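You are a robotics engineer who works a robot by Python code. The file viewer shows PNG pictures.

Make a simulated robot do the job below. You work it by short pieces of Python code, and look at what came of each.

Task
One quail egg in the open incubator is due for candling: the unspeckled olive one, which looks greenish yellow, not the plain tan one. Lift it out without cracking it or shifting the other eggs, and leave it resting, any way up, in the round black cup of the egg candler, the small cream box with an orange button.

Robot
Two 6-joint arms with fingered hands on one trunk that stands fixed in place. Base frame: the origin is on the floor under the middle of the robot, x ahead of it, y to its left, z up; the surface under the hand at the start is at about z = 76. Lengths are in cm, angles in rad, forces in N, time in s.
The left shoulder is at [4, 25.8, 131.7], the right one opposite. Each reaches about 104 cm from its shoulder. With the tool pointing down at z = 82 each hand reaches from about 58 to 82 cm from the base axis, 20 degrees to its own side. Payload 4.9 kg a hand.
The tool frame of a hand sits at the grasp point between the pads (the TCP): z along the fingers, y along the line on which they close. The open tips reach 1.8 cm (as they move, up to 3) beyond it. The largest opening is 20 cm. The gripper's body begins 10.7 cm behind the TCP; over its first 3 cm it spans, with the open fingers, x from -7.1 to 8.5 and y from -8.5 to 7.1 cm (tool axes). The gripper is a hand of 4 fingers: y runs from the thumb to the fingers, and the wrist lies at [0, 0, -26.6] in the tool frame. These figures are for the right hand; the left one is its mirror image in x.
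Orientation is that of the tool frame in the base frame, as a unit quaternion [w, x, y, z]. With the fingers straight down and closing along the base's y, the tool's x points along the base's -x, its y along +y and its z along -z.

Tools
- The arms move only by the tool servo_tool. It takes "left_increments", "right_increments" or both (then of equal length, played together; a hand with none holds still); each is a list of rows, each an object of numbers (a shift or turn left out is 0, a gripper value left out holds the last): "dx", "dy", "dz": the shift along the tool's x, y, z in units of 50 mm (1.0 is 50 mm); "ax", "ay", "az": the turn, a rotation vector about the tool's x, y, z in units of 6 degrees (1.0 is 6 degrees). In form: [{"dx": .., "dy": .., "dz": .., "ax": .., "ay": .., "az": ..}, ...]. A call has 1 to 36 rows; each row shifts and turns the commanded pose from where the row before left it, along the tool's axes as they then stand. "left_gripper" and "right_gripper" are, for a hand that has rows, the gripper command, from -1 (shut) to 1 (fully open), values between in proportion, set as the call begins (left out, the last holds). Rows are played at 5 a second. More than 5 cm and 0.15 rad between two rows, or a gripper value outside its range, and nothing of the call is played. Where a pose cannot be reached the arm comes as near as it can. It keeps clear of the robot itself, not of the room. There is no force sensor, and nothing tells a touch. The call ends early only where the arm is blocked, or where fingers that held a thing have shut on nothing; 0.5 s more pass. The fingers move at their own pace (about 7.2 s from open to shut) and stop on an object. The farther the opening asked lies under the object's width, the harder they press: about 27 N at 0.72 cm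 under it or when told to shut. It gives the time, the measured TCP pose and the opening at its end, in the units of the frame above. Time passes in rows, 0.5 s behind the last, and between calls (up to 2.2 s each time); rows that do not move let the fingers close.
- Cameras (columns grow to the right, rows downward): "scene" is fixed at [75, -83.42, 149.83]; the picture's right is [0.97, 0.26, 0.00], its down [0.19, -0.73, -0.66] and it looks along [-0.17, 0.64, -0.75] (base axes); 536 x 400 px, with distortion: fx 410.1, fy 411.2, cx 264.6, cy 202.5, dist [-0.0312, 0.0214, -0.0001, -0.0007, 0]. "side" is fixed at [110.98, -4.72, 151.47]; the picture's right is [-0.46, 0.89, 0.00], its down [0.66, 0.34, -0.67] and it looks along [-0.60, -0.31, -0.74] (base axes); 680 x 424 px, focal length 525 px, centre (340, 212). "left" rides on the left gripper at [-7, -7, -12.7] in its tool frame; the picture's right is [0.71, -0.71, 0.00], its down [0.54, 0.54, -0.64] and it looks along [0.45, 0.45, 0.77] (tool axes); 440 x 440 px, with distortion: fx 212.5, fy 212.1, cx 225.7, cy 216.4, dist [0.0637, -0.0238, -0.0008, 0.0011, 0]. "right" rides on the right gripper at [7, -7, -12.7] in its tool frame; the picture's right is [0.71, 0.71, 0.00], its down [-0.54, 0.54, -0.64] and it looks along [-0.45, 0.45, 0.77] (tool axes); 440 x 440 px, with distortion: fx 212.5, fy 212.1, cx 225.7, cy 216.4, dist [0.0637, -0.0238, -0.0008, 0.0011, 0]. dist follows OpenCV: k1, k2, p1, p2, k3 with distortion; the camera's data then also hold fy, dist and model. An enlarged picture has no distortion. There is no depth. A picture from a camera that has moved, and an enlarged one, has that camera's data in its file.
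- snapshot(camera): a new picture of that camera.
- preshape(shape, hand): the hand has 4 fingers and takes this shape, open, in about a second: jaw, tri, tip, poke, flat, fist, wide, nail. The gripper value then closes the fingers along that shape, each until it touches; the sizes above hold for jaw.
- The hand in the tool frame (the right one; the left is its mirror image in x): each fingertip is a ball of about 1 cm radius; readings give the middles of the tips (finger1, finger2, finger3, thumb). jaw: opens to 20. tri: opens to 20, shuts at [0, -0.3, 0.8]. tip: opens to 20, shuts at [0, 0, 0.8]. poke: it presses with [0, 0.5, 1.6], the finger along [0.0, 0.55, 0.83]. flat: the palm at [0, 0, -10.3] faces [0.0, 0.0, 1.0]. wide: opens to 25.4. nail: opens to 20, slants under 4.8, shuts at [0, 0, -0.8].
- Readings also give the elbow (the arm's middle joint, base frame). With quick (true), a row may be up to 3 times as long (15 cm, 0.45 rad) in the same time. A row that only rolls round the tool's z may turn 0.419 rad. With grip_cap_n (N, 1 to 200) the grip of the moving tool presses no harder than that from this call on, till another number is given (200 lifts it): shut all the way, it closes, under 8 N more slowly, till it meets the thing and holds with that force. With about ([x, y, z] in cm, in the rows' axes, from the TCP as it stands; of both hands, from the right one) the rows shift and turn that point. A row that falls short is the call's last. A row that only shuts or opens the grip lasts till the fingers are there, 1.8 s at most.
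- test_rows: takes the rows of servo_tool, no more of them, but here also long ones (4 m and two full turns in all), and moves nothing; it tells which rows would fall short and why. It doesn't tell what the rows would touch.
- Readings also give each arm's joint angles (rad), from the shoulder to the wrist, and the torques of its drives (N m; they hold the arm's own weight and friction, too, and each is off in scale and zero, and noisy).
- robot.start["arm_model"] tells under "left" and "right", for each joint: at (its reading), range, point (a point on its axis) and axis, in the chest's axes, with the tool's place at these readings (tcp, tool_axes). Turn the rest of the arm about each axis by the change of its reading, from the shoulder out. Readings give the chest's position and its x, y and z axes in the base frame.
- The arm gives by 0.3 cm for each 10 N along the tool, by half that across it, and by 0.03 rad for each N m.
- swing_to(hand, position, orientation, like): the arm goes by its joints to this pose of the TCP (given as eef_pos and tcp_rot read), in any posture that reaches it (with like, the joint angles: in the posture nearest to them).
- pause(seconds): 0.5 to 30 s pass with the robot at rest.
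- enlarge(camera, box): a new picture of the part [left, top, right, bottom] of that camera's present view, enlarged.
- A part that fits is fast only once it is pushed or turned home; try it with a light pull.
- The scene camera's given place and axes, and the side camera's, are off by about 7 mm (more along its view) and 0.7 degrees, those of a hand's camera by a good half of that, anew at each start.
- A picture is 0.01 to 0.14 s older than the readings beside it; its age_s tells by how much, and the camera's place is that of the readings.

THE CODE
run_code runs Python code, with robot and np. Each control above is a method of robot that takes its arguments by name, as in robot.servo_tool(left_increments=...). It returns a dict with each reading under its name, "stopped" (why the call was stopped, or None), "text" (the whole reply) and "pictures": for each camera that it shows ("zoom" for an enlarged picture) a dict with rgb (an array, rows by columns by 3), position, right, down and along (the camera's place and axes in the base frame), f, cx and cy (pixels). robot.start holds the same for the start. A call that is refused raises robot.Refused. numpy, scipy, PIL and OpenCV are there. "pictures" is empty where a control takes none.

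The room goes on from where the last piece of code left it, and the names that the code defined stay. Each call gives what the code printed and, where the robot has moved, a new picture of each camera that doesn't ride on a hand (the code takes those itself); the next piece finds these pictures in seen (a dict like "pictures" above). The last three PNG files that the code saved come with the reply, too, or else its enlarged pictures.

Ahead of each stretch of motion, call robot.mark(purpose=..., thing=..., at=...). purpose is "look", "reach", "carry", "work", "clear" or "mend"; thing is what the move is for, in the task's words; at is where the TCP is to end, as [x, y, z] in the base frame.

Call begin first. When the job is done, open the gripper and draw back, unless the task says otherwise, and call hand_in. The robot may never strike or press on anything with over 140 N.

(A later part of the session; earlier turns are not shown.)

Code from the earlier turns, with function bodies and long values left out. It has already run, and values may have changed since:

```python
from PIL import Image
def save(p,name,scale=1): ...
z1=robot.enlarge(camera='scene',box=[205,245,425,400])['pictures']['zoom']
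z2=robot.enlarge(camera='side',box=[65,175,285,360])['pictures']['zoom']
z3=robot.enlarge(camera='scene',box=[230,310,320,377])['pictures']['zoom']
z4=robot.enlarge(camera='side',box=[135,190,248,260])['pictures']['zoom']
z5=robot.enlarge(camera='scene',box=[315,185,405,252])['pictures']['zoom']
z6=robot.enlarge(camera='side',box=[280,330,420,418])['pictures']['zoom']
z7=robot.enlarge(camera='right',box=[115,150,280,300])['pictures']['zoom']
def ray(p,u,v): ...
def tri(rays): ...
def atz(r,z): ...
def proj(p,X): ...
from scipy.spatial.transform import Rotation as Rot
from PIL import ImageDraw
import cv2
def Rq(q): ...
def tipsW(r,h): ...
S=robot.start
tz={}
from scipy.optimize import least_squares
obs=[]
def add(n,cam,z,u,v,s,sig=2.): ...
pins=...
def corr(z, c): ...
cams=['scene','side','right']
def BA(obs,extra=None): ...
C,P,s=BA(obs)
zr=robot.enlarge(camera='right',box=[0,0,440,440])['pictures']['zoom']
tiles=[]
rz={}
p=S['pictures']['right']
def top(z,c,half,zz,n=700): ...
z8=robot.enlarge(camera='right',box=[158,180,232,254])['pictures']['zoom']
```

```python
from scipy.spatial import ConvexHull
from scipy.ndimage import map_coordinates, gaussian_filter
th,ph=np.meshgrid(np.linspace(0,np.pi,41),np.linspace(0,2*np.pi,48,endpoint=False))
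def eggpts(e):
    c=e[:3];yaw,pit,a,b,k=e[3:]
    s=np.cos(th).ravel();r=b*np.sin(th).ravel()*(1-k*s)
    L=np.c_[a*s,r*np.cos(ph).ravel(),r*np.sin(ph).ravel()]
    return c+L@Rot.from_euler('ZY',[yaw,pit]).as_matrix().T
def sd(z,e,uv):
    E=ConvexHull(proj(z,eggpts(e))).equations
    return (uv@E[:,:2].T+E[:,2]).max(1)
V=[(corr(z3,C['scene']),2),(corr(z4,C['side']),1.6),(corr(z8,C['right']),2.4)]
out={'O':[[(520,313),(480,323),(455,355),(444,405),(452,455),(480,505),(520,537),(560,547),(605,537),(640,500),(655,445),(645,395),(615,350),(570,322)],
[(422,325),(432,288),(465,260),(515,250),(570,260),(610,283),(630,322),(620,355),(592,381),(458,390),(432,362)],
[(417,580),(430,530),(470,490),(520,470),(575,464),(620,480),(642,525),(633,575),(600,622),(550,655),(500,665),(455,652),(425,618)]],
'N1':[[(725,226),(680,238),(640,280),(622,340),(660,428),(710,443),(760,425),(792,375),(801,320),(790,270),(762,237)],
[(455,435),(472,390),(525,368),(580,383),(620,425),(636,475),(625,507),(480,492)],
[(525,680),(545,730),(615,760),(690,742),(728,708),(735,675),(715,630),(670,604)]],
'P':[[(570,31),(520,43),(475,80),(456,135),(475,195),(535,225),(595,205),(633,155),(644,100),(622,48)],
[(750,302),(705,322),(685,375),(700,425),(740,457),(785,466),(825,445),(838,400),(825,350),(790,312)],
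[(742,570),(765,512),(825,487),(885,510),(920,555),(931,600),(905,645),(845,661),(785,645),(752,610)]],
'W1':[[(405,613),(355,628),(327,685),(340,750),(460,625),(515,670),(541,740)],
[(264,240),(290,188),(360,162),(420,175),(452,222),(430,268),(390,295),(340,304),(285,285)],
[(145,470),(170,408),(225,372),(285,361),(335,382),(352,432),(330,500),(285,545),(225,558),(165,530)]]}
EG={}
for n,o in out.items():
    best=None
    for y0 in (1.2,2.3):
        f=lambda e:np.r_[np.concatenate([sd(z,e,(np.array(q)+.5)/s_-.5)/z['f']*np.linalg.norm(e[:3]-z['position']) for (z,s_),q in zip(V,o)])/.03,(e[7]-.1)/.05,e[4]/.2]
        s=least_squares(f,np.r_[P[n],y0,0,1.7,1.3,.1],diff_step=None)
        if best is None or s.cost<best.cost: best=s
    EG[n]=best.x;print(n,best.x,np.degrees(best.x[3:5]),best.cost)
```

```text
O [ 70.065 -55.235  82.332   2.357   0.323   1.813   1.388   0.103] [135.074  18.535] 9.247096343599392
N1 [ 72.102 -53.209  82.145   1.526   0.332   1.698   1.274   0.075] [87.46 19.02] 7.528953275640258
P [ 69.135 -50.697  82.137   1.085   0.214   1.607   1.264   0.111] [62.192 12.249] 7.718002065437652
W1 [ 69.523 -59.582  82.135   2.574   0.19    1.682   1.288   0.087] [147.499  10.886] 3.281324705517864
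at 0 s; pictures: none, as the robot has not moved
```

```python
out2={'T2':[[(87,285),(105,235),(150,207),(200,199),(255,214),(290,252),(299,295),(280,348),(205,384),(140,362),(100,325)],
[(657,160),(678,108),(745,82),(798,98),(819,140),(800,188),(730,221),(678,202)],
[(570,305),(590,235),(640,185),(695,170),(740,195),(759,260),(745,335),(705,385),(655,398),(595,368)]],
'T3':[[(83,550),(105,497),(170,477),(235,500),(270,570),(250,632),(185,659),(115,625)],
[(471,115),(490,73),(545,55),(603,72),(626,113),(603,158),(540,178),(490,160)],
[(292,278),(318,210),(370,172),(425,162),(465,190),(476,240),(450,315),(375,359),(315,335)]],
'W2':[[(800,701),(740,712),(690,755),(835,735)],
[(89,385),(110,337),(170,317),(230,345),(268,420),(252,460),(205,475),(130,452)],
[(80,672),(105,618),(175,593),(255,615),(300,680),(265,735),(175,761),(105,730)]]}
out.update(out2)
for n,o in out2.items():
    best=None
    for y0 in (1.2,2.3,3.1):
        f=lambda e:np.r_[np.concatenate([sd(z,e,(np.array(q)+.5)/s_-.5)/z['f']*np.linalg.norm(e[:3]-z['position']) for (z,s_),q in zip(V,o)])/.03,(e[7]-.1)/.05,e[4]/.2]
        s=least_squares(f,np.r_[P[n],y0,0,1.7,1.3,.1])
        if best is None or s.cost<best.cost: best=s
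    EG[n]=best.x;print(n,best.x,np.degrees(best.x[3:5]),best.cost)
def clr(xy,n):
    E=ConvexHull(eggpts(EG[n])[:,:2]).equations
    return (E[:,:2]@xy+E[:,2]).max()-1
for yaw in range(138,164,3):
    d=np.array([np.cos(np.radians(yaw)),np.sin(np.radians(yaw))])
    print(yaw,end=' ')
    for g in (3.5,4.2,4.6):
        for sg in(1,-1):
            xy=EG['O'][:2]+sg*d*(g/2+1);c={n:clr(xy,n) for n in EG if n!='O'};m=min(c,key=c.get)
            print(f"[{g} {sg:+d} O {clr(xy,'O'):.2f} {m} {c[m]:.2f}]",end='')
    print()
z9=robot.enlarge(camera='side',box=[120,140,260,228])['pictures']['zoom'];save(z9,'a.png',1.6)
z10=robot.enlarge(camera='right',box=[105,120,205,220])['pictures']['zoom'];save(z10,'b.png',2)
```

```text
T2 [ 64.594 -54.537  82.159   3.023   0.412   1.655   1.265   0.14 ] [173.226  23.596] 11.379570739932177
T3 [ 65.49  -58.37   82.036   2.721   0.455   1.486   1.151   0.093] [155.902  26.097] 6.283470371594065
W2 [ 74.184 -59.73   82.178   1.48    0.224   1.696   1.278   0.122] [84.783 12.861] 7.248732412590426
138 [3.5 +1 O -0.01 P 0.32][3.5 -1 O -0.03 W2 0.95][4.2 +1 O 0.34 P 0.22][4.2 -1 O 0.32 W2 0.60][4.6 +1 O 0.54 P 0.19][4.6 -1 O 0.52 W2 0.40]
141 [3.5 +1 O -0.01 P 0.46][3.5 -1 O -0.03 W2 0.96][4.2 +1 O 0.34 P 0.38][4.2 -1 O 0.32 W2 0.62][4.6 +1 O 0.54 P 0.36][4.6 -1 O 0.52 W2 0.42]
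144 [3.5 +1 O 0.00 P 0.60][3.5 -1 O -0.03 N1 0.99][4.2 +1 O 0.35 P 0.54][4.2 -1 O 0.32 W2 0.65][4.6 +1 O 0.55 T2 0.50][4.6 -1 O 0.52 W2 0.45]
147 [3.5 +1 O 0.01 T2 0.67][3.5 -1 O -0.02 N1 0.87][4.2 +1 O 0.36 T2 0.46][4.2 -1 O 0.33 W2 0.70][4.6 +1 O 0.56 T2 0.35][4.6 -1 O 0.53 W2 0.51]
150 [3.5 +1 O 0.03 T2 0.56][3.5 -1 O -0.02 N1 0.76][4.2 +1 O 0.38 T2 0.33][4.2 -1 O 0.33 W2 0.76][4.6 +1 O 0.58 T2 0.21][4.6 -1 O 0.53 W2 0.58]
153 [3.5 +1 O 0.04 T2 0.47][3.5 -1 O -0.01 N1 0.64][4.2 +1 O 0.39 T2 0.21][4.2 -1 O 0.34 W2 0.84][4.6 +1 O 0.59 T2 0.07][4.6 -1 O 0.54 W2 0.67]
156 [3.5 +1 O 0.06 T2 0.38][3.5 -1 O 0.00 N1 0.53][4.2 +1 O 0.41 T2 0.10][4.2 -1 O 0.35 N1 0.74][4.6 +1 O 0.61 T2 -0.05][4.6 -1 O 0.55 W2 0.77]
159 [3.5 +1 O 0.08 T2 0.31][3.5 -1 O 0.02 N1 0.41][4.2 +1 O 0.43 T2 0.01][4.2 -1 O 0.36 N1 0.62][4.6 +1 O 0.63 T2 -0.16][4.6 -1 O 0.56 N1 0.75]
162 [3.5 +1 O 0.11 T2 0.24][3.5 -1 O 0.03 N1 0.29][4.2 +1 O 0.45 T2 -0.07][4.2 -1 O 0.38 N1 0.49][4.6 +1 O 0.65 T2 -0.25][4.6 -1 O 0.58 N1 0.62]
at 0 s; pictures: a.png, b.png
```

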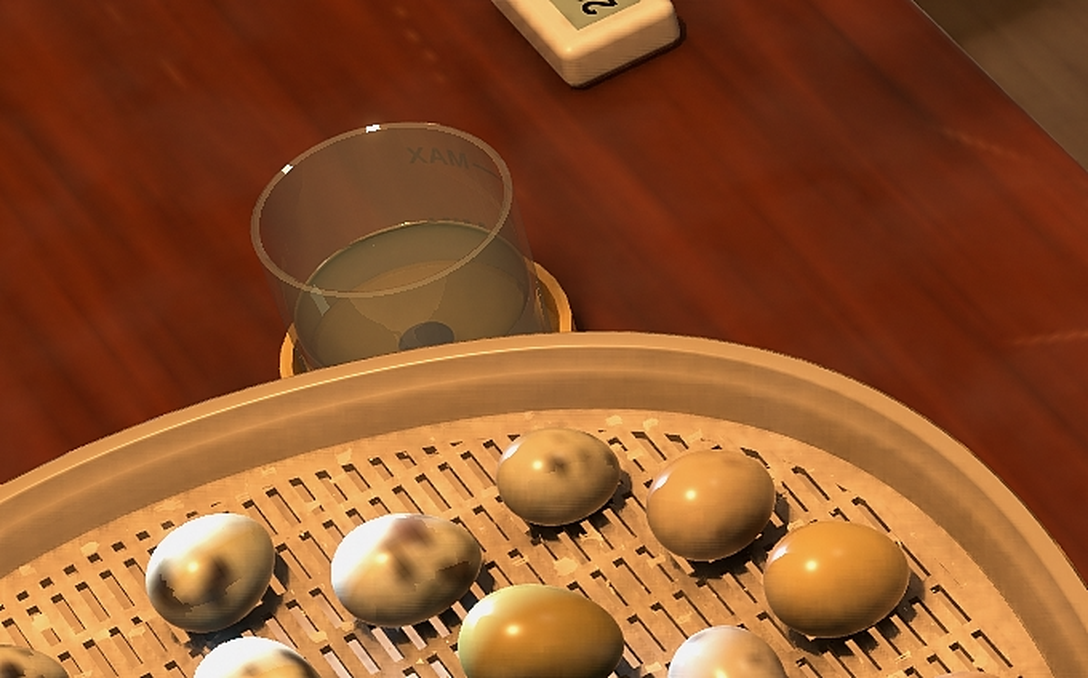

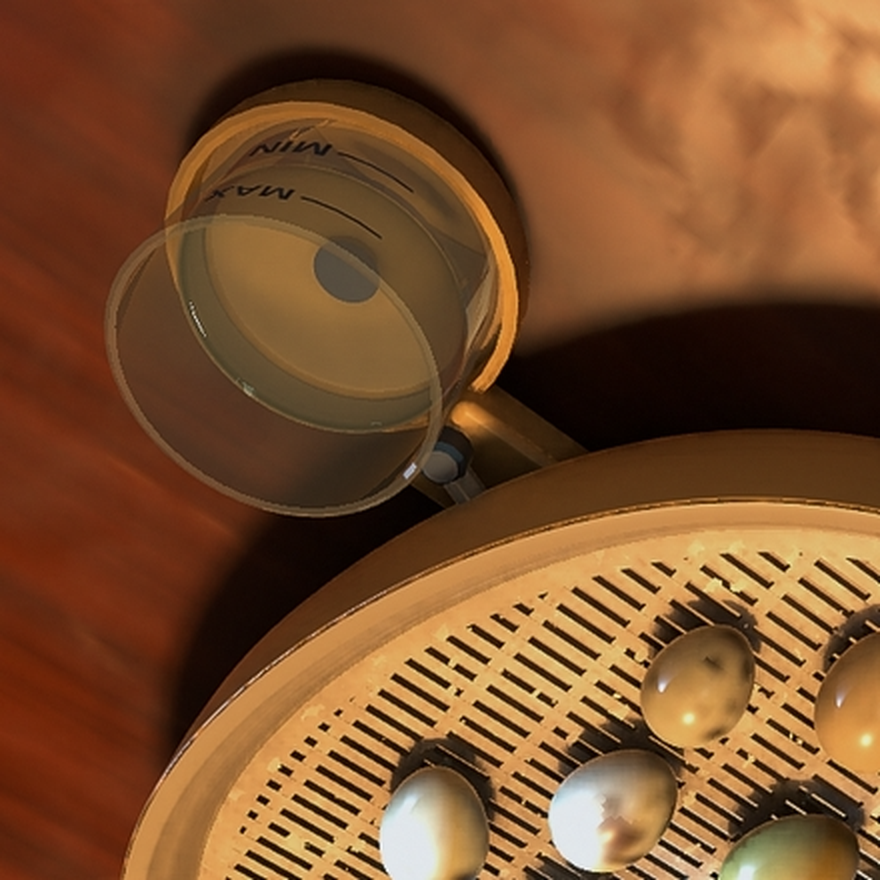

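```python
c9,c10=corr(z9,C['side']),corr(z10,C['right'])
W,e=tri([ray(c9,382/1.6,209/1.6),ray(c10,273/2,366/2)]);print('water top',W,e,np.linalg.norm(atz(ray(c10,105/2,325/2),W[2])-W))
for zz in (82,82.5,83,83.5,84):
    a=np.array([atz(ray(c9,u/1.6,v/1.6),zz)[:2] for u,v in [(150,418),(300,372),(450,342),(600,331),(750,346)]])
    b=np.array([atz(ray(c10,u/2,v/2),zz)[:2] for u,v in [(200,745),(320,640),(450,567),(600,517),(780,497)]])
    pa=np.polyfit(a[:,1],a[:,0],3);print(zz,(np.polyval(pa,b[:,1])-b[:,0]).round(2),b.round(1).tolist())
c6=corr(z6,C['side']);c5=corr(z5,C['scene'])
print('cup outer',np.linalg.norm(atz(ray(c6,302/1.6,360/1.6),80.5)-atz(ray(c6,528/1.6,360/1.6),80.5)),'inner',np.linalg.norm(atz(ray(c6,320/1.6,360/1.6),80.5)-atz(ray(c6,510/1.6,360/1.6),80.5)))
robot.mark(purpose='reach',thing='olive quail egg',at=[70.07,-55.24,83.25])
r=robot.preshape(shape='tip',hand='right');print(r['text'])
```

```text
water top [ 60.386 -67.844  82.29 ] [0.02, 0.02] 3.1177076973843945
82 [-1.28 -0.82 -0.64 -0.44 -0.22] [[70.7, -69.0], [66.9, -66.5], [64.1, -64.0], [61.9, -61.2], [60.3, -57.7]]
82.5 [-0.03  0.29  0.36  0.44  0.55] [[70.3, -68.8], [66.5, -66.4], [63.8, -64.0], [61.6, -61.2], [60.0, -57.7]]
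83 [1.23 1.43 1.38 1.34 1.33] [[69.8, -68.7], [66.1, -66.3], [63.4, -63.9], [61.3, -61.1], [59.7, -57.7]]
83.5 [2.51 2.58 2.41 2.25 2.13] [[69.4, -68.5], [65.7, -66.2], [63.1, -63.8], [61.0, -61.1], [59.4, -57.7]]
84 [3.81 3.75 3.46 3.18 2.94] [[69.0, -68.3], [65.4, -66.1], [62.7, -63.7], [60.7, -61.0], [59.1, -57.8]]
cup outer 4.157138699813288 inner 3.4949396121283858
time: 0.9
left_eef_pos: [73.72, -1.38, 104.84]
left_tcp_rot: [0.0, 0.229, 0.973, 0.001]
left_finger_gap: 19.97
left_shape: jaw
left_fingertips: [[-11.0, -0.01, 0.83], [-0.03, 10.97, 0.79], [10.95, -0.04, 0.84], [0.07, -10.98, 0.73]]
left_joint angles: [1.185, -0.398, 0.0, 0.686, 0.778, -2.431, 2.363]
left_joint torques: [30.0, -5.78, -0.92, 12.52, 0.01, -0.14, -0.08]
left_elbow: [36.77, 11.1, 121.93]
right_eef_pos: [48.74, -55.19, 104.92]
right_tcp_rot: [0.0, 0.229, 0.973, 0.0]
right_finger_gap: 19.98
right_shape: tip
right_fingertips: [[14.01, -0.03, -0.74], [0.0, 10.88, 0.76], [-13.99, -0.01, -0.85], [-0.02, -10.98, 0.85]]
right_joint angles: [-0.288, 1.972, 0.0, 1.784, -1.646, 1.429, 1.833]
right_joint torques: [17.85, 20.57, 0.9, -3.45, -0.18, 0.03, -0.11]
right_elbow: [11.67, -60.13, 144.7]
chest position: [0.05, 0.03, 131.68]
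chest axes: [[1.0, 0.0, 0.0], [0.0, 1.0, 0.0], [0.0, 0.0, 1.0]]
at 1 s; pictures: scene, side
```

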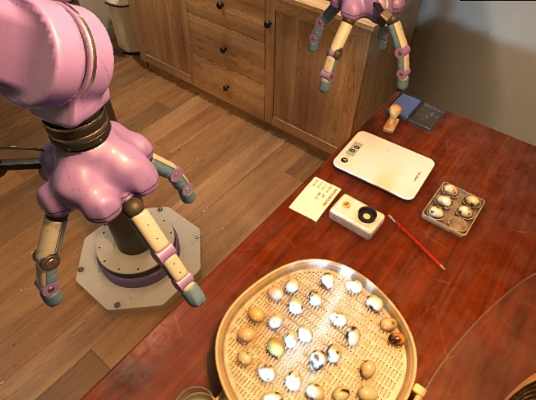

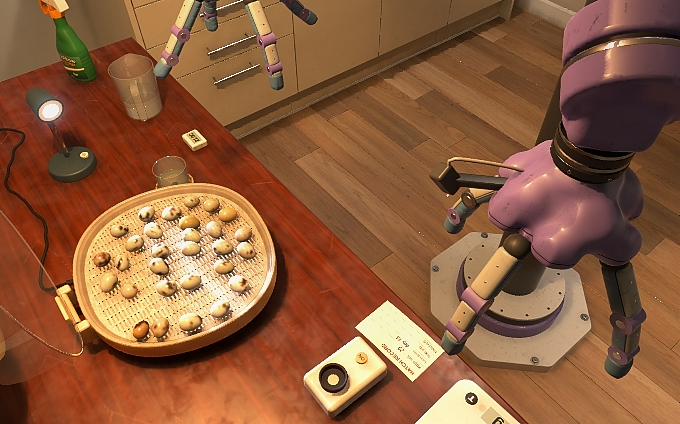

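```python
def ori(yaw,lean=0):
    y=np.array([np.cos(np.radians(yaw)),np.sin(np.radians(yaw)),0]);z=np.array([0,0,-1.]);x=np.cross(y,z)
    return np.c_[x,y,z]@Rot.from_rotvec([0,-np.radians(lean),0]).as_matrix()
def rows(p0,R0,poses):
    o=[]
    for p,R in poses:
        d=R0.T@(p-p0)/5;a=np.degrees(Rot.from_matrix(R0.T@R).as_rotvec())/6
        o.append(dict(zip(('dx','dy','dz','ax','ay','az'),map(float,np.r_[d,a]))));p0,R0=p,R
    return o
ss=lambda t:t*t*(3-2*t)
def bez(pts,t):
    pts=[np.array(p,float) for p in pts]
    while len(pts)>1: pts=[a*(1-t)+b*t for a,b in zip(pts,pts[1:])]
    return pts[0]
def show(r):
    print(r['stopped'],r['time'])
    for k in ('eef_pos','tcp_rot','finger_gap','fingertips','joint angles','joint torques','elbow'): print(k,r['right_'+k])
p0=np.array(r['right_eef_pos']);R0=Rq(r['right_tcp_rot']);yaw0=np.degrees(np.arctan2(R0[1,1],R0[0,1]))
G=np.array([70.07,-55.24,83.25]);H=G+[0,0,4.5]
N=28
path=[(bez([p0,[64,-55.2,102],H+[0,0,7],H],ss(i/N)),ori(yaw0+(145-yaw0)*ss(min(1,i/N*1.12)))) for i in range(1,N+1)]
rw=rows(p0,R0,path)
print(robot.test_rows(right_increments=rw)['text'])
for yw,ln in ((145,0),(120,12),(120,16),(120,19),(100,14),(130,20)):
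    Q=np.array([82.53,-20.47,82.1]);R=ori(yw,ln)
    t=robot.test_rows(right_increments=rows(p0,R0,[(H,ori(145)),(G,ori(145)),(G+[0,0,6],ori(145)),(Q+[0,0,6],R),(Q,R)]))
    print(yw,ln,'wrist',Q-R[:,2]*26.6,t['text'])
print('lamp base',atz(ray(corr(S['pictures']['side'],C['side']),72,165),77))
```

```text
right hand would fall short: row 14, 15, 16, 17, 18, 19, 21, 23 (row 14: joint 2 at its end (1 is at the shoulder); short by 1.6 cm and 0.087 rad; another posture of the arm reaches the last pose)
right fingertips at the last pose, as now bent (base frame): [[61.9, -66.9, 88.6], [61.0, -49.2, 87.0], [78.0, -44.0, 88.6], [79.0, -61.7, 87.0]]
145 0 wrist [ 82.53 -20.47 108.7 ] right hand would fall short: row 1, 2, 3, 4, 5 (row 1: joint 2 at its end (1 is at the shoulder); short by 9.1 cm and 0.454 rad; no clear posture reaches the last pose from here; it does with the tool turned by [0.087, -0.524, 0.0] rad about the base axes)
right fingertips at the last pose, as now bent (base frame): [[74.4, -32.1, 83.0], [73.5, -14.4, 81.4], [90.5, -9.2, 83.0], [91.4, -27.0, 81.4]]
120 12 wrist [ 77.74  -23.235 108.119] right hand would fall short: row 1, 2, 3, 4, 5 (row 1: joint 2 at its end (1 is at the shoulder); short by 9.1 cm and 0.454 rad; another posture of the arm reaches the last pose)
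right fingertips at the last pose, as now bent (base frame): [[70.4, -27.6, 80.0], [77.1, -11.1, 81.4], [94.1, -13.9, 85.8], [88.1, -30.1, 81.4]]
120 16 wrist [ 76.18  -24.136 107.67 ] right hand would fall short: row 1, 2, 3, 4, 5 (row 1: joint 2 at its end (1 is at the shoulder); short by 9.1 cm and 0.454 rad; another posture of the arm reaches the last pose)
right fingertips at the last pose, as now bent (base frame): [[70.6, -27.5, 79.1], [77.2, -11.1, 81.4], [93.9, -14.0, 86.8], [88.1, -30.1, 81.4]]
120 19 wrist [ 75.03  -24.8   107.251] right hand would fall short: row 1, 2, 3, 4, 5 (row 1: joint 2 at its end (1 is at the shoulder); short by 9.1 cm and 0.454 rad; another posture of the arm reaches the last pose)
right fingertips at the last pose, as now bent (base frame): [[70.7, -27.4, 78.4], [77.2, -11.1, 81.4], [93.7, -14.2, 87.5], [88.2, -30.1, 81.4]]
100 14 wrist [ 76.193 -21.587 107.91 ] right hand would fall short: row 1, 2, 3, 4, 5 (row 1: joint 2 at its end (1 is at the shoulder); short by 9.1 cm and 0.454 rad; another posture of the arm reaches the last pose)
right fingertips at the last pose, as now bent (base frame): [[68.9, -23.1, 79.5], [80.7, -9.9, 81.4], [95.6, -18.3, 86.3], [84.5, -31.5, 81.4]]
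130 20 wrist [ 75.561 -26.318 107.096] right hand would fall short: row 1, 2, 3, 4, 5 (row 1: joint 2 at its end (1 is at the shoulder); short by 9.1 cm and 0.454 rad; another posture of the arm reaches the last pose)
right fingertips at the last pose, as now bent (base frame): [[72.1, -29.3, 78.1], [75.6, -12.1, 81.4], [92.3, -12.4, 87.7], [89.7, -28.9, 81.4]]
lamp base [ 65.262 -91.088  77.   ]
at 1 s; pictures: scene, side
```

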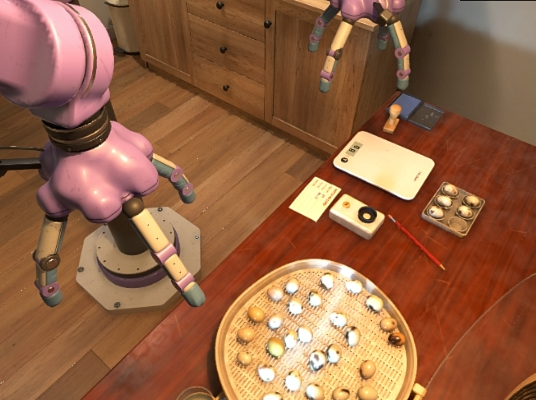

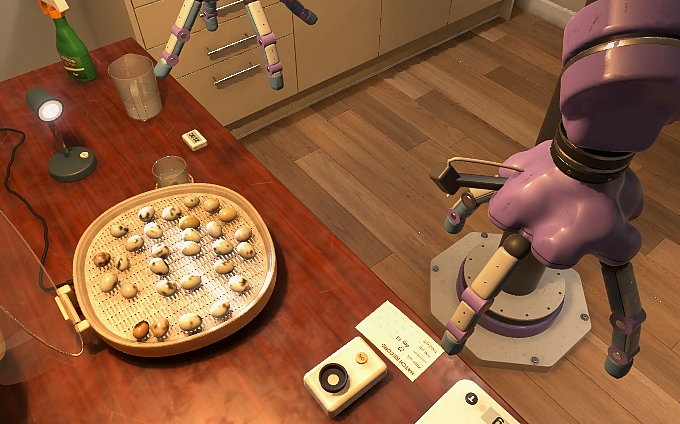

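```python
AM=S['arm_model'];CH=np.array([0,0,131.68])
def fk(q,h='right',full=False):
    m=AM[h];R=np.eye(3);t=np.zeros(3);pts=[]
    for i in range(7):
        a=np.array(m['axis'][i]);p=np.array(m['point'][i]);pts.append(R@p+t+CH)
        if not a.any(): continue
        Ri=Rot.from_rotvec(a/np.linalg.norm(a)*(q[i]-m['at'][i])).as_matrix()
        t=R@(p-Ri@p)+t;R=R@Ri
    o=(R@np.array(m['tcp'])+t+CH,R@np.array(m['tool_axes']).T)
    return o+(np.array(pts),) if full else o
idx=[0,1,3,4,5,6];rg=np.array(AM['right']['range'])[idx]
def q7(x): return np.insert(x,2,0)
def ik(p,R,x0):
    def f(x):
        pp,RR=fk(q7(x));return np.r_[pp-p,30*Rot.from_matrix(RR@R.T).as_rotvec()]
    s=least_squares(f,np.clip(x0,rg[:,0]+1e-4,rg[:,1]-1e-4),bounds=(rg[:,0],rg[:,1]),max_nfev=60)
    return s.x,np.linalg.norm(s.fun)
rng=np.random.default_rng(0)
def allik(p,R,n=40):
    o=[]
    for _ in range(n):
        x,e=ik(p,R,rng.uniform(rg[:,0],rg[:,1]))
        if e<.02 and not any(np.abs(x-y).max()<.03 for y in o): o.append(x)
    return o
qs=np.array(r['right_joint angles'])[idx]
for nm,p,R in (('start',p0,R0),('H',H,ori(145)),('G',G,ori(145)),('Q',Q,ori(120,15))):
    print(nm)
    for x in allik(p,R): print('  ',x,'elbow',fk(q7(x),full=True)[2][3].round(1))
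x=qs
for p,R in path:
    x,e=ik(p,R,x);print(p.round(1),x,round(e,2))
```

```text
start
   [ 0.287  1.159  1.784  2.224 -2.517  0.099] elbow [ 11.4 -60.  118.3]
   [-0.295  1.983  1.785  2.318 -1.416 -0.493] elbow [ 11.5 -60.  145. ]
   [-0.296  1.984  1.785 -1.631  1.415  1.839] elbow [ 11.5 -60.  145.1]
H
   [ 0.902  0.44   0.729  0.965 -2.063 -2.159] elbow [ 32.5 -41.7 113.3]
   [ 0.903  0.439  0.727  2.714  2.062 -0.41 ] elbow [ 32.5 -41.7 113.3]
G
   [ 0.911  0.422  0.605  0.862 -1.897 -2.266] elbow [ 32.9 -41.1 113.4]
   [ 0.912  0.422  0.603  2.787  1.895 -0.341] elbow [ 32.9 -41.1 113.4]
Q
   [ 1.004 -0.025  0.481  2.825  1.493  0.61 ] elbow [ 37.2 -24.9 114.4]
   [ 1.003 -0.025  0.484  0.551 -1.495 -1.664] elbow [ 37.2 -24.9 114.4]
[ 48.9 -55.2 104.9] [-0.307  1.998  1.779 -1.612  1.4    1.833] 0.0
[ 49.4 -55.2 104.8] [-0.338  2.036  1.765 -1.561  1.361  1.812] 0.0
[ 50.2 -55.2 104.6] [-0.381  2.089  1.741 -1.487  1.308  1.775] 0.0
[ 51.2 -55.2 104.4] [-0.433  2.149  1.709 -1.4    1.253  1.72 ] 0.0
[ 52.4 -55.2 104.1] [-0.49   2.211  1.67  -1.307  1.202  1.648] 0.0
[ 53.8 -55.2 103.7] [-0.549  2.272  1.625 -1.213  1.158  1.56 ] 0.0
[ 55.2 -55.2 103.3] [-0.61   2.329  1.574 -1.12   1.124  1.459] 0.0
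[ 56.8 -55.2 102.7] [-0.67   2.381  1.519 -1.031  1.099  1.348] 0.0
[ 58.3 -55.2 102.1] [-0.731  2.429  1.461 -0.948  1.083  1.231] 0.0
[ 59.8 -55.2 101.4] [-0.791  2.471  1.4   -0.872  1.075  1.11 ] 0.0
[ 61.3 -55.2 100.6] [-0.849  2.508  1.338 -0.804  1.073  0.988] 0.0
[ 62.7 -55.2  99.7] [-0.907  2.541  1.276 -0.743  1.077  0.866] 0.0
[ 64.  -55.2  98.8] [-0.96   2.566  1.218 -0.691  1.08   0.749] 0.12
[ 65.1 -55.2  97.9] [-0.989  2.566  1.19  -0.652  1.061  0.641] 0.93
[ 66.2 -55.2  96.9] [-1.018  2.566  1.164 -0.614  1.043  0.536] 1.68
[ 67.1 -55.2  95.9] [-1.046  2.566  1.142 -0.579  1.025  0.436] 2.35
[ 67.8 -55.2  94.8] [-1.072  2.566  1.122 -0.545  1.007  0.342] 2.95
[ 68.4 -55.2  93.8] [-1.096  2.566  1.106 -0.514  0.99   0.254] 3.48
[ 68.9 -55.2  92.8] [-1.118  2.566  1.091 -0.486  0.974  0.174] 3.93
[ 69.3 -55.2  91.9] [-1.139  2.566  1.079 -0.46   0.959  0.103] 4.31
[ 69.6 -55.2  91. ] [-1.152  2.566  1.078 -0.443  0.94   0.05 ] 4.62
[ 69.8 -55.2  90.2] [-1.152  2.566  1.094 -0.44   0.911  0.023] 4.91
[ 69.9 -55.2  89.5] [-1.152  2.566  1.109 -0.438  0.885  0.006] 5.16
[ 70.  -55.2  88.9] [-1.152  2.566  1.121 -0.438  0.864 -0.002] 5.38
[ 70.1 -55.2  88.4] [-1.152  2.566  1.131 -0.438  0.848  0.001] 5.56
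[ 70.1 -55.2  88.1] [-1.152  2.566  1.138 -0.438  0.836  0.008] 5.69
[ 70.1 -55.2  87.8] [-1.152  2.566  1.143 -0.439  0.828  0.013] 5.77
[ 70.1 -55.2  87.8] [-1.152  2.566  1.145 -0.439  0.826  0.014] 5.8
at 1 s; pictures: none, as the robot has not moved
```

```python
hp=np.array([[14,0,-.8],[-14,0,-.8],[0,11,.8],[0,-11,.8],[8,-8,-12.7]])
def sweep(xa,xb,verbose=False):
    pa,pb=fk(q7(xa))[0],fk(q7(xb))[0];dev=0;tilt=0;A=[];L=0;pp=pa
    for t in np.linspace(0,1,21):
        p,R=fk(q7(xa+(xb-xa)*t));u=np.clip((p-pa)@(pb-pa)/((pb-pa)@(pb-pa)),0,1)
        dev=max(dev,np.linalg.norm(p-pa-u*(pb-pa)));tl=np.degrees(np.arccos(-R[2,2].clip(-1,1)));tilt=max(tilt,tl);A.append(p+hp@R.T);L+=np.linalg.norm(p-pp);pp=p
        if verbose: print(round(t,2),p.round(1),round(tl),A[-1].min(0).round(0),A[-1].max(0).round(0))
    A=np.vstack(A);return f'dev {dev:.1f} len {L:.0f} tilt {tilt:.0f} box {A.min(0).round(0)} {A.max(0).round(0)}'
for E in ([70.07,-55.24,92],[70.07,-55.24,98],[62,-55.2,100]):
  for yw in (145,-35):
    for x in allik(np.array(E),ori(yw),25):
        print(E,yw,x,sweep(qs,x))
for x0 in ([0.911,0.422,0.605,0.862,-1.897,-2.266],[0.912,0.422,0.603,2.787,1.895,-0.341]):
    x=np.array(x0)
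    for t in np.linspace(0,1,6):
        x,e=ik(bez([G,G+[0,0,10],Q+[0,0,10],Q],t),ori(145-25*t,15*t),x);print(x,round(e,2))
```

```text
[70.07, -55.24, 92] 145 [ 0.919  0.453  0.805  2.636  2.205 -0.484] dev 51.9 len 178 tilt 171 box [  32. -101.   90.] [ 79. -37. 158.]
[70.07, -55.24, 92] 145 [ 0.918  0.453  0.806  1.055 -2.206 -2.064] dev 47.8 len 134 tilt 102 box [  36. -102.   88.] [ 82. -43. 148.]
[70.07, -55.24, 92] -35 [ 0.917  0.454  0.807  1.056 -2.207  1.078] dev 47.8 len 134 tilt 102 box [  36. -103.   88.] [ 80. -44. 145.]
[70.07, -55.24, 92] -35 [0.918 0.453 0.806 2.636 2.206 2.658] dev 51.9 len 178 tilt 171 box [ 31. -99.  89.] [ 79. -36. 157.]
[70.07, -55.24, 98] 145 [ 0.968  0.467  0.871  1.183 -2.403 -1.928] dev 48.0 len 134 tilt 104 box [  36. -101.   94.] [ 82. -43. 151.]
[70.07, -55.24, 98] 145 [ 0.968  0.467  0.87   2.501  2.402 -0.61 ] dev 52.7 len 175 tilt 164 box [  30. -100.   95.] [ 79. -36. 159.]
[70.07, -55.24, 98] -35 [ 0.967  0.467  0.872  1.184 -2.404  1.215] dev 48.0 len 134 tilt 104 box [  36. -102.   93.] [ 80. -44. 148.]
[70.07, -55.24, 98] -35 [0.968 0.467 0.871 2.501 2.403 2.532] dev 52.7 len 175 tilt 164 box [ 29. -98.  94.] [ 79. -36. 158.]
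[62, -55.2, 100] 145 [ 0.706  0.616  1.306  2.393  2.831 -0.828] dev 50.7 len 167 tilt 157 box [ 26. -93.  98.] [ 71. -32. 159.]
[62, -55.2, 100] 145 [-0.882  2.526  1.306 -0.77   1.071  0.131] dev 2.5 len 16 tilt 4 box [ 36. -69.  99.] [ 71. -44. 118.]
[62, -55.2, 100] 145 [ 0.706  0.616  1.307  1.788 -2.832 -1.434] dev 41.3 len 119 tilt 99 box [ 36. -93.  97.] [ 77. -40. 148.]
[62, -55.2, 100] -35 [0.706 0.616 1.307 2.393 2.832 2.313] dev 50.7 len 167 tilt 157 box [ 27. -93.  97.] [ 71. -33. 159.]
[62, -55.2, 100] -35 [ 0.705  0.617  1.307  1.789 -2.832  1.709] dev 41.3 len 119 tilt 99 box [ 36. -93.  96.] [ 77. -41. 146.]
[ 0.911  0.422  0.605  0.862 -1.897 -2.266] 0.0
[ 0.879  0.408  0.786  1.008 -2.073 -2.023] 0.0
[ 0.887  0.297  0.867  1.007 -2.121 -1.806] 0.0
[ 0.924  0.144  0.822  0.868 -2.011 -1.687] 0.0
[ 0.979  0.021  0.66   0.683 -1.77  -1.652] 0.0
[ 1.003 -0.025  0.484  0.551 -1.495 -1.664] 0.0
[ 0.912  0.422  0.603  2.787  1.895 -0.341] 0.0
[ 0.88   0.408  0.785  2.746  2.072 -0.284] 0.0
[ 0.887  0.297  0.866  2.69   2.12  -0.123] 0.0
[0.925 0.144 0.821 2.675 2.01  0.12 ] 0.0
[0.98  0.021 0.658 2.728 1.769 0.393] 0.0
[ 1.004 -0.025  0.481  2.825  1.493  0.61 ] 0.0
at 1 s; pictures: none, as the robot has not moved
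```

```python
from scipy.interpolate import CubicSpline
xs,_=ik(p0,R0,qs)
H=G+[0,0,5.]
xe,_=ik(H,ori(145),np.array([0.902,0.44,0.729,0.965,-2.063,-2.159]))
M=12
hp2=np.array([[14,0,-.8],[-14,0,-.8],[0,9,.8],[0,-9,.8],[9,-9,-12.7]])
def cost(v):
    X=np.vstack([xs,v.reshape(-1,6),xe]);F=[fk(q7(x)) for x in X]
    Pp=np.array([f[0] for f in F]);dR=np.array([Rot.from_matrix(b[1]@a[1].T).as_rotvec() for a,b in zip(F,F[1:])])
    low=np.array([(p+hp2@R.T)[:,2].min() for p,R in F]);lim=np.minimum(92,87.4+1.6*np.arange(M,-1,-1))
    return np.r_[np.diff(X,2,axis=0).ravel()*12,np.diff(X,axis=0).ravel()*3,np.diff(Pp,axis=0).ravel()*1.,np.diff(Pp,2,axis=0).ravel()*1.5,dR.ravel()*12,np.maximum(0,lim-low)*3]
s=least_squares(cost,np.linspace(xs,xe,M+1)[1:-1].ravel(),max_nfev=40)
X=np.vstack([xs,s.x.reshape(-1,6),xe])
for x in X:
    p,R,J=fk(q7(x),full=True);print(x,p.round(1),'tilt',round(np.degrees(np.arccos(min(1,-R[2,2])))),'low',(p+hp2@R.T)[:,2].min().round(1),'elb',J[3].round(0),'wr',J[5].round(0))
sp=CubicSpline(np.linspace(0,1,M+1),X)
def ease(N,a=.15):
    t=(np.arange(N)+.5)/N;v=np.minimum(1,np.minimum(t,1-t)/a);return np.cumsum(v)/v.sum()
path=[fk(q7(sp(t))) for t in ease(36)]
rw=rows(p0,R0,path)
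print(max(np.linalg.norm([w['ax'],w['ay'],w['az']]) for w in rw)*np.radians(6))
print(robot.test_rows(right_increments=rw))
```

```text
[-0.296  1.984  1.785 -1.631  1.415  1.839] [ 48.7 -55.2 104.9] tilt 0 low 104.1 elb [ 12. -60. 145.] wr [ 49. -55. 131.]
[-0.356  2.     1.693 -1.411  1.207  1.505] [ 53.  -55.4 104.4] tilt 10 low 102.4 elb [ 12. -60. 145.] wr [ 50. -58. 131.]
[-0.421  2.     1.615 -1.166  1.007  1.142] [ 57.1 -55.6 103.8] tilt 20 low 100.6 elb [ 13. -60. 145.] wr [ 50. -61. 129.]
[-0.482  1.974  1.559 -0.884  0.81   0.736] [ 60.9 -55.7 103.3] tilt 31 low 97.1 elb [ 14. -60. 143.] wr [ 50. -64. 126.]
[-0.526  1.911  1.549 -0.558  0.595  0.278] [ 64.  -55.8 102.8] tilt 44 low 93.8 elb [ 13. -61. 141.] wr [ 48. -65. 122.]
[-0.53   1.802  1.609 -0.191  0.329 -0.223] [ 66.1 -55.8 102.5] tilt 55 low 91.9 elb [ 11. -62. 137.] wr [ 46. -64. 118.]
[-0.464  1.63   1.733  0.206 -0.017 -0.737] [ 66.8 -56.  102.2] tilt 63 low 91.7 elb [  8. -63. 132.] wr [ 43. -60. 114.]
[-0.302  1.377  1.83   0.585 -0.406 -1.202] [ 66.6 -56.1 101.4] tilt 63 low 91.9 elb [  5. -62. 124.] wr [ 43. -56. 113.]
[-0.079  1.124  1.823  0.896 -0.846 -1.559] [ 67.  -56.2  99.8] tilt 55 low 92.0 elb [  6. -59. 115.] wr [ 45. -53. 115.]
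[ 0.162  0.906  1.703  1.102 -1.296 -1.794] [ 67.8 -56.1  97.5] tilt 42 low 91.9 elb [ 11. -55. 109.] wr [ 50. -54. 117.]
[ 0.402  0.721  1.486  1.196 -1.691 -1.934] [ 68.8 -56.   94.6] tilt 29 low 90.5 elb [ 18. -50. 107.] wr [ 56. -55. 118.]
[ 0.638  0.566  1.181  1.162 -1.98  -2.037] [ 69.7 -55.8  91.5] tilt 15 low 88.9 elb [ 25. -46. 108.] wr [ 63. -56. 117.]
[ 0.903  0.441  0.74   0.975 -2.08  -2.148] [ 70.1 -55.2  88.3] tilt 0 low 87.4 elb [ 33. -42. 113.] wr [ 70. -55. 115.]
0.12454823071402128
{'stopped': None, 'text': "right hand would fall short: row 19 (row 19: the arm can't take that pose from this posture; short by 0.3 cm and 0.087 rad; another posture of the arm reaches the last pose)\nright fingertips at the last pose, as now bent (base frame): [[62.0, -66.9, 89.1], [61.1, -49.2, 87.5], [78.0, -44.0, 89.1], [79.0, -61.7, 87.5]]", 'right hand would fall short': "row 19 (row 19: the arm can't take that pose from this posture; short by 0.3 cm and 0.087 rad; another posture of the arm reaches the last pose)", 'right fingertips at the last pose, as now bent (base frame)': [[62.0, -66.9, 89.1], [61.1, -49.2, 87.5], [78.0, -44.0, 89.1], [79.0, -61.7, 87.5]], 'pictures': {}}
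at 1 s; pictures: scene, side
```

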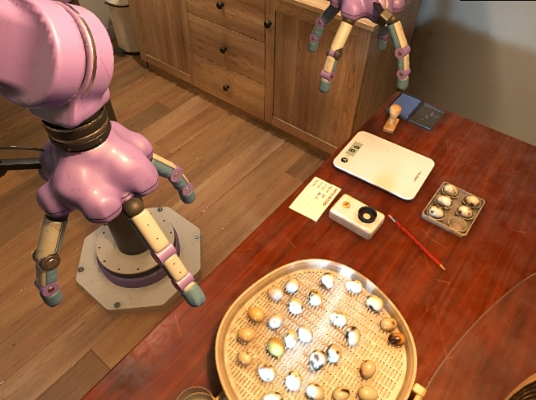

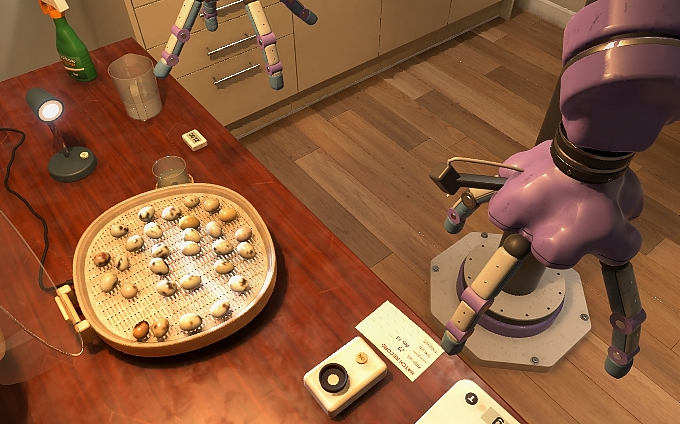

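```python
def variant(off,ph=0,N=36):
    T=ease(N);T=T+ph*np.sin(np.pi*T)
    return [(fk(q7(sp(t)))[0]+np.array(off)*np.sin(np.pi*t)**2,fk(q7(sp(t)))[1]) for t in T],T
for oy in (0,.1,.2,.3,.4,.6):
    for ph_ in (0,.008,.016,.024):
        pa,T=variant([0,oy,0],ph_)
        t=robot.test_rows(right_increments=rows(p0,R0,pa))['text'].split('\n')[0]
        print(oy,ph_,t[:190])
```

```text
0 0 right hand would fall short: row 19 (row 19: the arm can't take that pose from this posture; short by 0.3 cm and 0.087 rad; another posture of the arm reaches the last pose)
0 0.008 every row is in reach
0 0.016 every row is in reach
0 0.024 right hand would fall short: row 18 (row 18: the arm can't take that pose from this posture; short by 0.2 cm and 0.07 rad; another posture of the arm reaches the last pose)
0.1 0 right hand would fall short: row 19 (row 19: the arm can't take that pose from this posture; short by 0.3 cm and 0.087 rad; another posture of the arm reaches the last pose)
0.1 0.008 every row is in reach
0.1 0.016 every row is in reach
0.1 0.024 right hand would fall short: row 18 (row 18: the arm can't take that pose from this posture; short by 0.2 cm and 0.07 rad; another posture of the arm reaches the last pose)
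0.2 0 right hand would fall short: row 19 (row 19: the arm can't take that pose from this posture; short by 0.3 cm and 0.087 rad; another posture of the arm reaches the last pose)
0.2 0.008 every row is in reach
0.2 0.016 every row is in reach
0.2 0.024 right hand would fall short: row 18 (row 18: the arm can't take that pose from this posture; short by 0.2 cm and 0.07 rad; another posture of the arm reaches the last pose)
0.3 0 every row is in reach
0.3 0.008 every row is in reach
0.3 0.016 every row is in reach
0.3 0.024 right hand would fall short: row 18 (row 18: the arm can't take that pose from this posture; short by 0.2 cm and 0.07 rad; another posture of the arm reaches the last pose)
0.4 0 every row is in reach
0.4 0.008 every row is in reach
0.4 0.016 every row is in reach
0.4 0.024 right hand would fall short: row 18 (row 18: the arm can't take that pose from this posture; short by 0.2 cm and 0.07 rad; another posture of the arm reaches the last pose)
0.6 0 every row is in reach
0.6 0.008 every row is in reach
0.6 0.016 every row is in reach
0.6 0.024 right hand would fall short: row 18 (row 18: the arm can't take that pose from this posture; short by 0.2 cm and 0.07 rad; another posture of the arm reaches the last pose)
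at 1 s; pictures: scene, side
```

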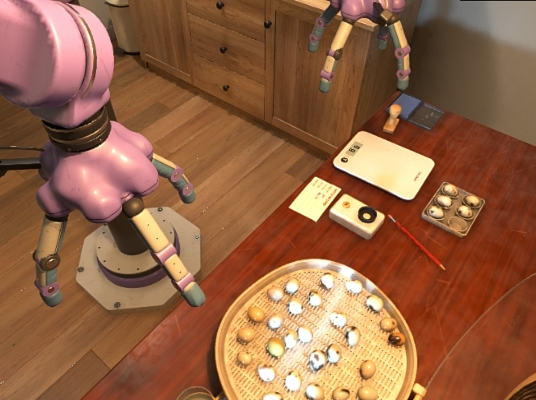

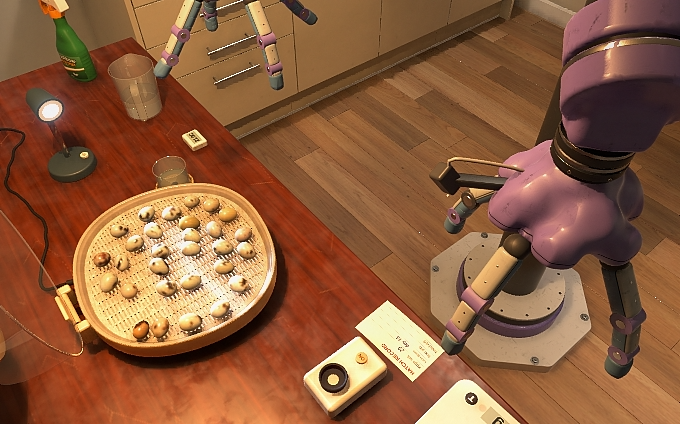

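```python
pa,T=variant([0,.2,0],.011)
A=np.vstack([p+hp2@R.T for p,R in pa]);print(A.min(0),A.max(0))
sub=pa[5:29]+[pa[-1],(G,ori(145)),(G+[0,0,6],ori(145)),(Q+[0,0,6],ori(120,15)),(Q,ori(120,15))]
t1=robot.test_rows(right_increments=rows(p0,R0,sub))['text'];print(t1)
t2=robot.test_rows(right_increments=rows(p0,R0,pa))['text'];print(t2)
if t2.startswith('every'):
    robot.mark(purpose='reach',thing='olive quail egg',at=H.tolist())
    r=robot.servo_tool(right_increments=rows(p0,R0,pa),right_gripper=-0.565);show(r);print(r['pictures'].keys())
```

```text
[ 36.303 -71.184  87.45 ] [ 78.184 -43.772 117.525]
every row is in reach
right fingertips at the last pose, as now bent (base frame): [[70.6, -27.5, 79.3], [77.2, -11.1, 81.4], [94.0, -14.0, 86.5], [88.1, -30.1, 81.4]]
every row is in reach
right fingertips at the last pose, as now bent (base frame): [[62.0, -66.9, 89.1], [61.1, -49.2, 87.5], [78.0, -44.0, 89.1], [79.0, -61.8, 87.5]]
stopped in row 36 (right hand): the arm was blocked; the commanded pose is now the measured one 9.9
eef_pos [67.85, -56.02, 89.44]
tcp_rot [0.088, -0.462, 0.878, -0.093]
finger_gap 4.39
fingertips [[14.64, -0.01, -1.33], [-0.06, 3.17, 0.84], [-14.59, 0.02, -1.26], [0.02, -3.17, 0.79]]
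joint angles [-1.115, 2.58, 0.0, 1.264, 2.88, -0.555, -2.606]
joint torques [29.66, 7.48, 0.82, -8.71, -0.19, 0.31, 0.04]
elbow [33.71, -45.57, 142.62]
dict_keys([])
at 10 s; pictures: scene, side
```

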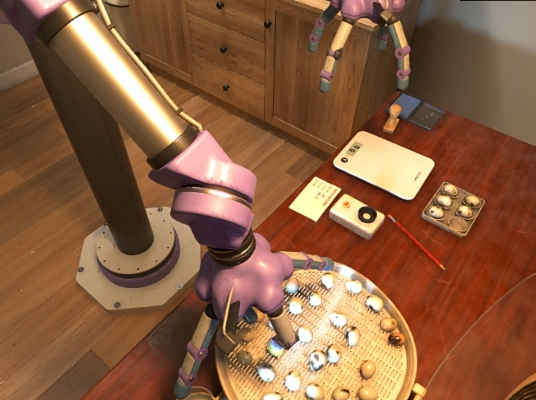

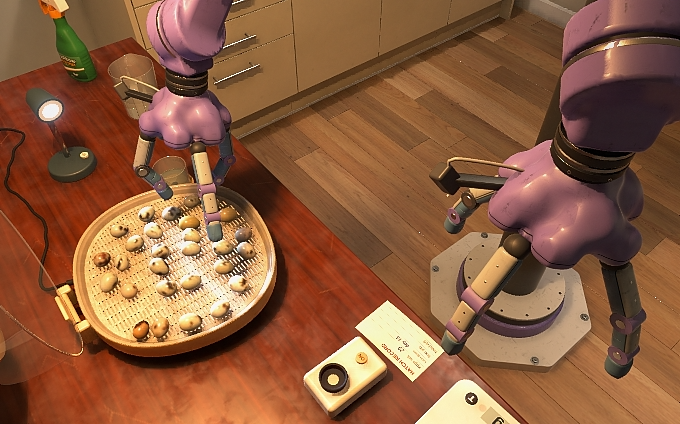

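```python
print(tipsW(r,'right'))
xc=np.array(r['right_joint angles'])[idx];print(fk(q7(xc))[0])
hp2=np.array([[14.6,0,-1.3],[-14.6,0,-1.3],[0,3.2,.8],[0,-3.2,.8],[9,-9,-12.7]])
def leg(xa,xb,n=10): return np.linspace(xa,xb,n+1)
def cost2(v):
    xm=v[:6];X2=np.vstack([xm,v[6:].reshape(-1,6),xe]);X=np.vstack([leg(xc,xm)[:-1],X2]);F=[fk(q7(x)) for x in X]
    Pp=np.array([f[0] for f in F]);dR=np.array([Rot.from_matrix(b[1]@a[1].T).as_rotvec() for a,b in zip(F,F[1:])])
    A=np.array([p+hp2@R.T for p,R in F]);low=A[:,:,2].min(1);lim=np.full(len(X),89.);lim[[0,-1]]=86;lim[[1,-2]]=88
    return np.r_[np.diff(X,axis=0).ravel()*4,np.diff(X2,2,axis=0).ravel()*10,np.diff(Pp,axis=0).ravel(),dR.ravel()*14,np.maximum(0,lim-low)*4,np.maximum(0,-75-A[:,:,1].min(1))*2,max(0,xm[1]-1.25)*100,max(0,xm[4]+.5)*100]
xm0=np.array([0.,1.2,1.8,1.5,-1.3,-2.])
s=least_squares(cost2,np.linspace(xm0,xe,7)[:-1].ravel(),max_nfev=80)
xm=s.x[:6];X2=np.vstack([xm,s.x[6:].reshape(-1,6),xe])
for x in np.vstack([leg(xc,xm),X2]):
    p,R,J=fk(q7(x),full=True);A=p+hp2@R.T;print(x,p.round(1),'tilt',round(np.degrees(np.arccos(min(1,-R[2,2])))),'min',A.min(0).round(1),'elb',J[3].round(0),'wr',J[5].round(0))
z2b=robot.enlarge(camera='side',box=[65,175,285,360])['pictures']['zoom']
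Image.fromarray(np.vstack([z2['rgb'],z2b['rgb']])).save('a.png')
pr=robot.snapshot(camera='right')['pictures']['right'];save(pr,'b.png',2)
```

```text
[[ 59.37  -68.025  89.725]
 [ 65.567 -54.276  87.857]
 [ 75.672 -43.839  91.654]
 [ 70.547 -57.864  89.449]]
[ 67.918 -55.885  89.4  ]
[-1.115  2.58   1.264  2.88  -0.555 -2.606] [ 67.9 -55.9  89.4] tilt 15 min [ 59.5 -67.9  87.8] elb [ 34. -46. 143.] wr [ 62. -54. 115.]
[-1.013  2.449  1.328  2.743 -0.63  -2.546] [ 63.9 -59.7  91.2] tilt 12 min [ 55.2 -71.5  89.8] elb [ 30. -50. 144.] wr [ 58. -58. 117.]
[-0.911  2.317  1.391  2.606 -0.705 -2.486] [ 59.9 -62.2  92.3] tilt 11 min [ 51.1 -74.1  91. ] elb [ 26. -53. 145.] wr [ 55. -61. 118.]
[-0.81   2.186  1.455  2.469 -0.78  -2.427] [ 56.3 -63.4  92.7] tilt 9 min [ 47.6 -75.6  91.5] elb [ 22. -56. 144.] wr [ 52. -63. 119.]
[-0.708  2.055  1.519  2.332 -0.855 -2.367] [ 53.5 -63.5  92.6] tilt 9 min [ 44.9 -76.1  91.5] elb [ 18. -59. 143.] wr [ 49. -64. 119.]
[-0.606  1.923  1.582  2.196 -0.93  -2.307] [ 51.6 -62.8  92.3] tilt 9 min [ 43.3 -75.6  91.1] elb [ 14. -61. 140.] wr [ 47. -63. 119.]
[-0.504  1.792  1.646  2.059 -1.005 -2.247] [ 50.8 -61.2  92. ] tilt 11 min [ 42.9 -74.3  90.7] elb [ 11. -62. 137.] wr [ 46. -62. 118.]
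[-0.403  1.661  1.71   1.922 -1.08  -2.188] [ 51.  -59.1  91.9] tilt 14 min [ 43.6 -72.2  90.5] elb [  8. -63. 133.] wr [ 45. -61. 118.]
[-0.301  1.529  1.774  1.785 -1.155 -2.128] [ 52.3 -56.6  92.3] tilt 17 min [ 45.4 -69.6  90.7] elb [  7. -63. 129.] wr [ 45. -58. 118.]
[-0.199  1.398  1.837  1.648 -1.23  -2.068] [ 54.4 -53.8  93.5] tilt 22 min [ 48.1 -66.9  91.6] elb [  6. -63. 125.] wr [ 45. -55. 118.]
[-0.097  1.267  1.901  1.511 -1.305 -2.008] [ 57.2 -50.7  95.8] tilt 27 min [ 51.3 -64.   93.5] elb [  6. -61. 120.] wr [ 45. -52. 119.]
[-0.097  1.267  1.901  1.511 -1.305 -2.008] [ 57.2 -50.7  95.8] tilt 27 min [ 51.3 -64.   93.5] elb [  6. -61. 120.] wr [ 45. -52. 119.]
[ 0.065  1.039  1.795  1.481 -1.548 -2.026] [ 59.2 -51.7  94.5] tilt 26 min [ 52.9 -64.8  92.2] elb [  8. -58. 113.] wr [ 48. -53. 118.]
[ 0.226  0.854  1.66   1.436 -1.769 -2.034] [ 61.5 -52.6  93.1] tilt 22 min [ 54.8 -65.5  91.2] elb [ 13. -54. 109.] wr [ 52. -54. 118.]
[ 0.386  0.709  1.493  1.371 -1.947 -2.042] [ 63.9 -53.4  91.7] tilt 17 min [ 56.8 -66.2  90.1] elb [ 18. -50. 107.] wr [ 56. -54. 117.]
[ 0.548  0.595  1.286  1.276 -2.065 -2.061] [ 66.3 -54.2  90.3] tilt 12 min [ 58.8 -66.8  89. ] elb [ 23. -47. 107.] wr [ 61. -55. 116.]
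[ 0.72   0.507  1.034  1.143 -2.109 -2.099] [ 68.5 -54.9  89.1] tilt 6 min [ 60.5 -67.5  88. ] elb [ 28. -44. 109.] wr [ 66. -55. 116.]
[ 0.903  0.441  0.74   0.975 -2.08  -2.148] [ 70.1 -55.2  88.3] tilt 0 min [ 61.7 -67.8  87.4] elb [ 33. -42. 113.] wr [ 70. -55. 115.]
at 10 s; pictures: a.png, b.png
```

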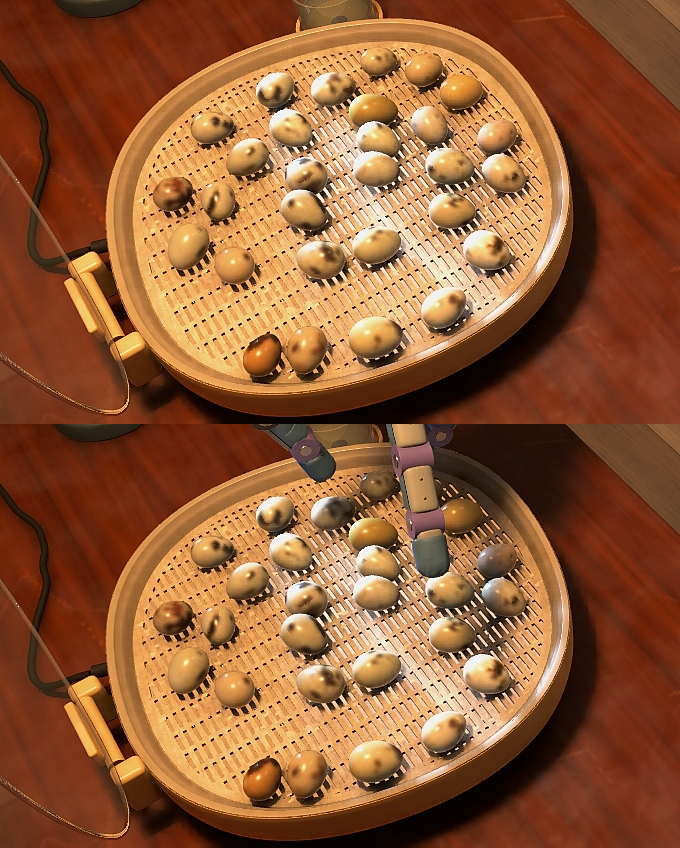

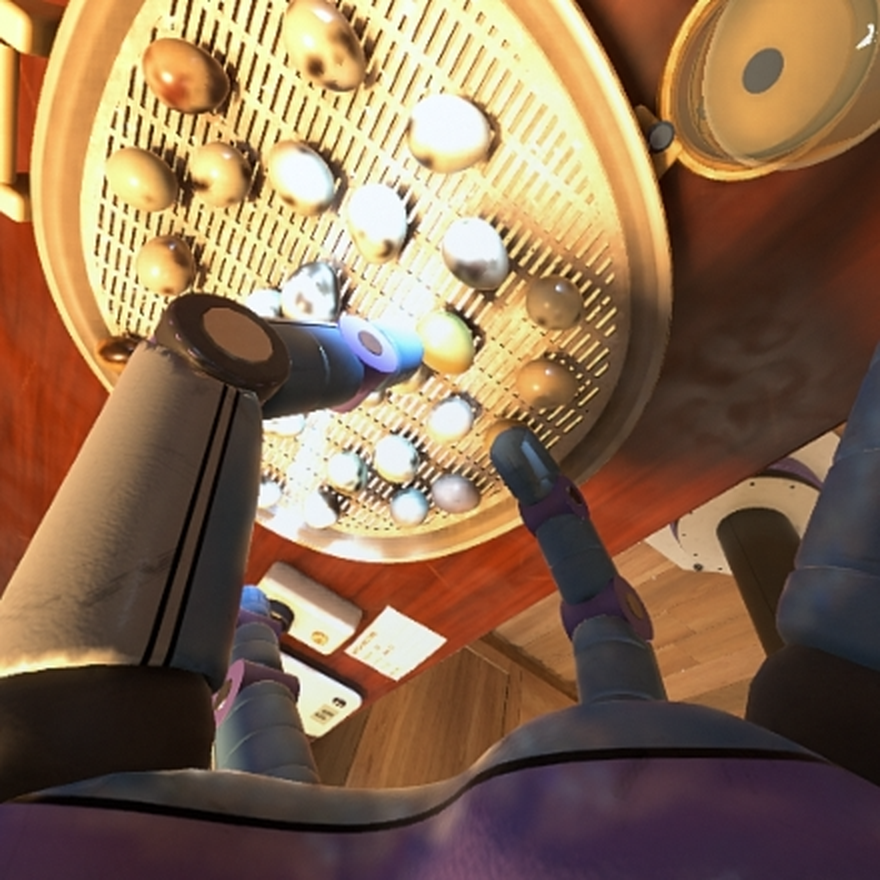

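```python
rA=r
zA=robot.enlarge(camera='side',box=[135,140,265,222])['pictures']['zoom']
zB=robot.enlarge(camera='right',box=[150,100,330,280])['pictures']['zoom']
zC=robot.enlarge(camera='scene',box=[230,290,330,365])['pictures']['zoom']
def overlay(z,cam,r,name,sc,eggs=True,extra=()):
    zz=corr(z,C[cam]);im=Image.fromarray(z['rgb']);im=im.resize((int(im.width*sc),int(im.height*sc)),Image.LANCZOS);d=ImageDraw.Draw(im)
    tp=lambda X:(proj(zz,X)+.5)*sc-.5
    for X in tipsW(r,'right'):
        if (X-zz['position'])@zz['along']<3: continue
        dd=X-zz['position'];dd/=np.linalg.norm(dd);a=np.cross(dd,[0,0,1]);a/=np.linalg.norm(a);b=np.cross(dd,a)
        d.line([tuple(tp(X+a*np.cos(t)+b*np.sin(t))) for t in np.linspace(0,6.3,40)],fill='red')
    if eggs:
        for e in EG.values():
            uv=tp(eggpts(e));v=list(ConvexHull(uv).vertices);d.line([tuple(uv[i]) for i in v+v[:1]],fill='lime')
    for L in extra: d.line([tuple(tp(X)) for X in L],fill='cyan')
    im.save(name)
overlay(zA,'side',r,'a.png',1.6);overlay(zB,'right',r,'b.png',2.4);overlay(zC,'scene',r,'c.png',2)
```

```text
at 10 s; pictures: a.png, b.png, c.png
```

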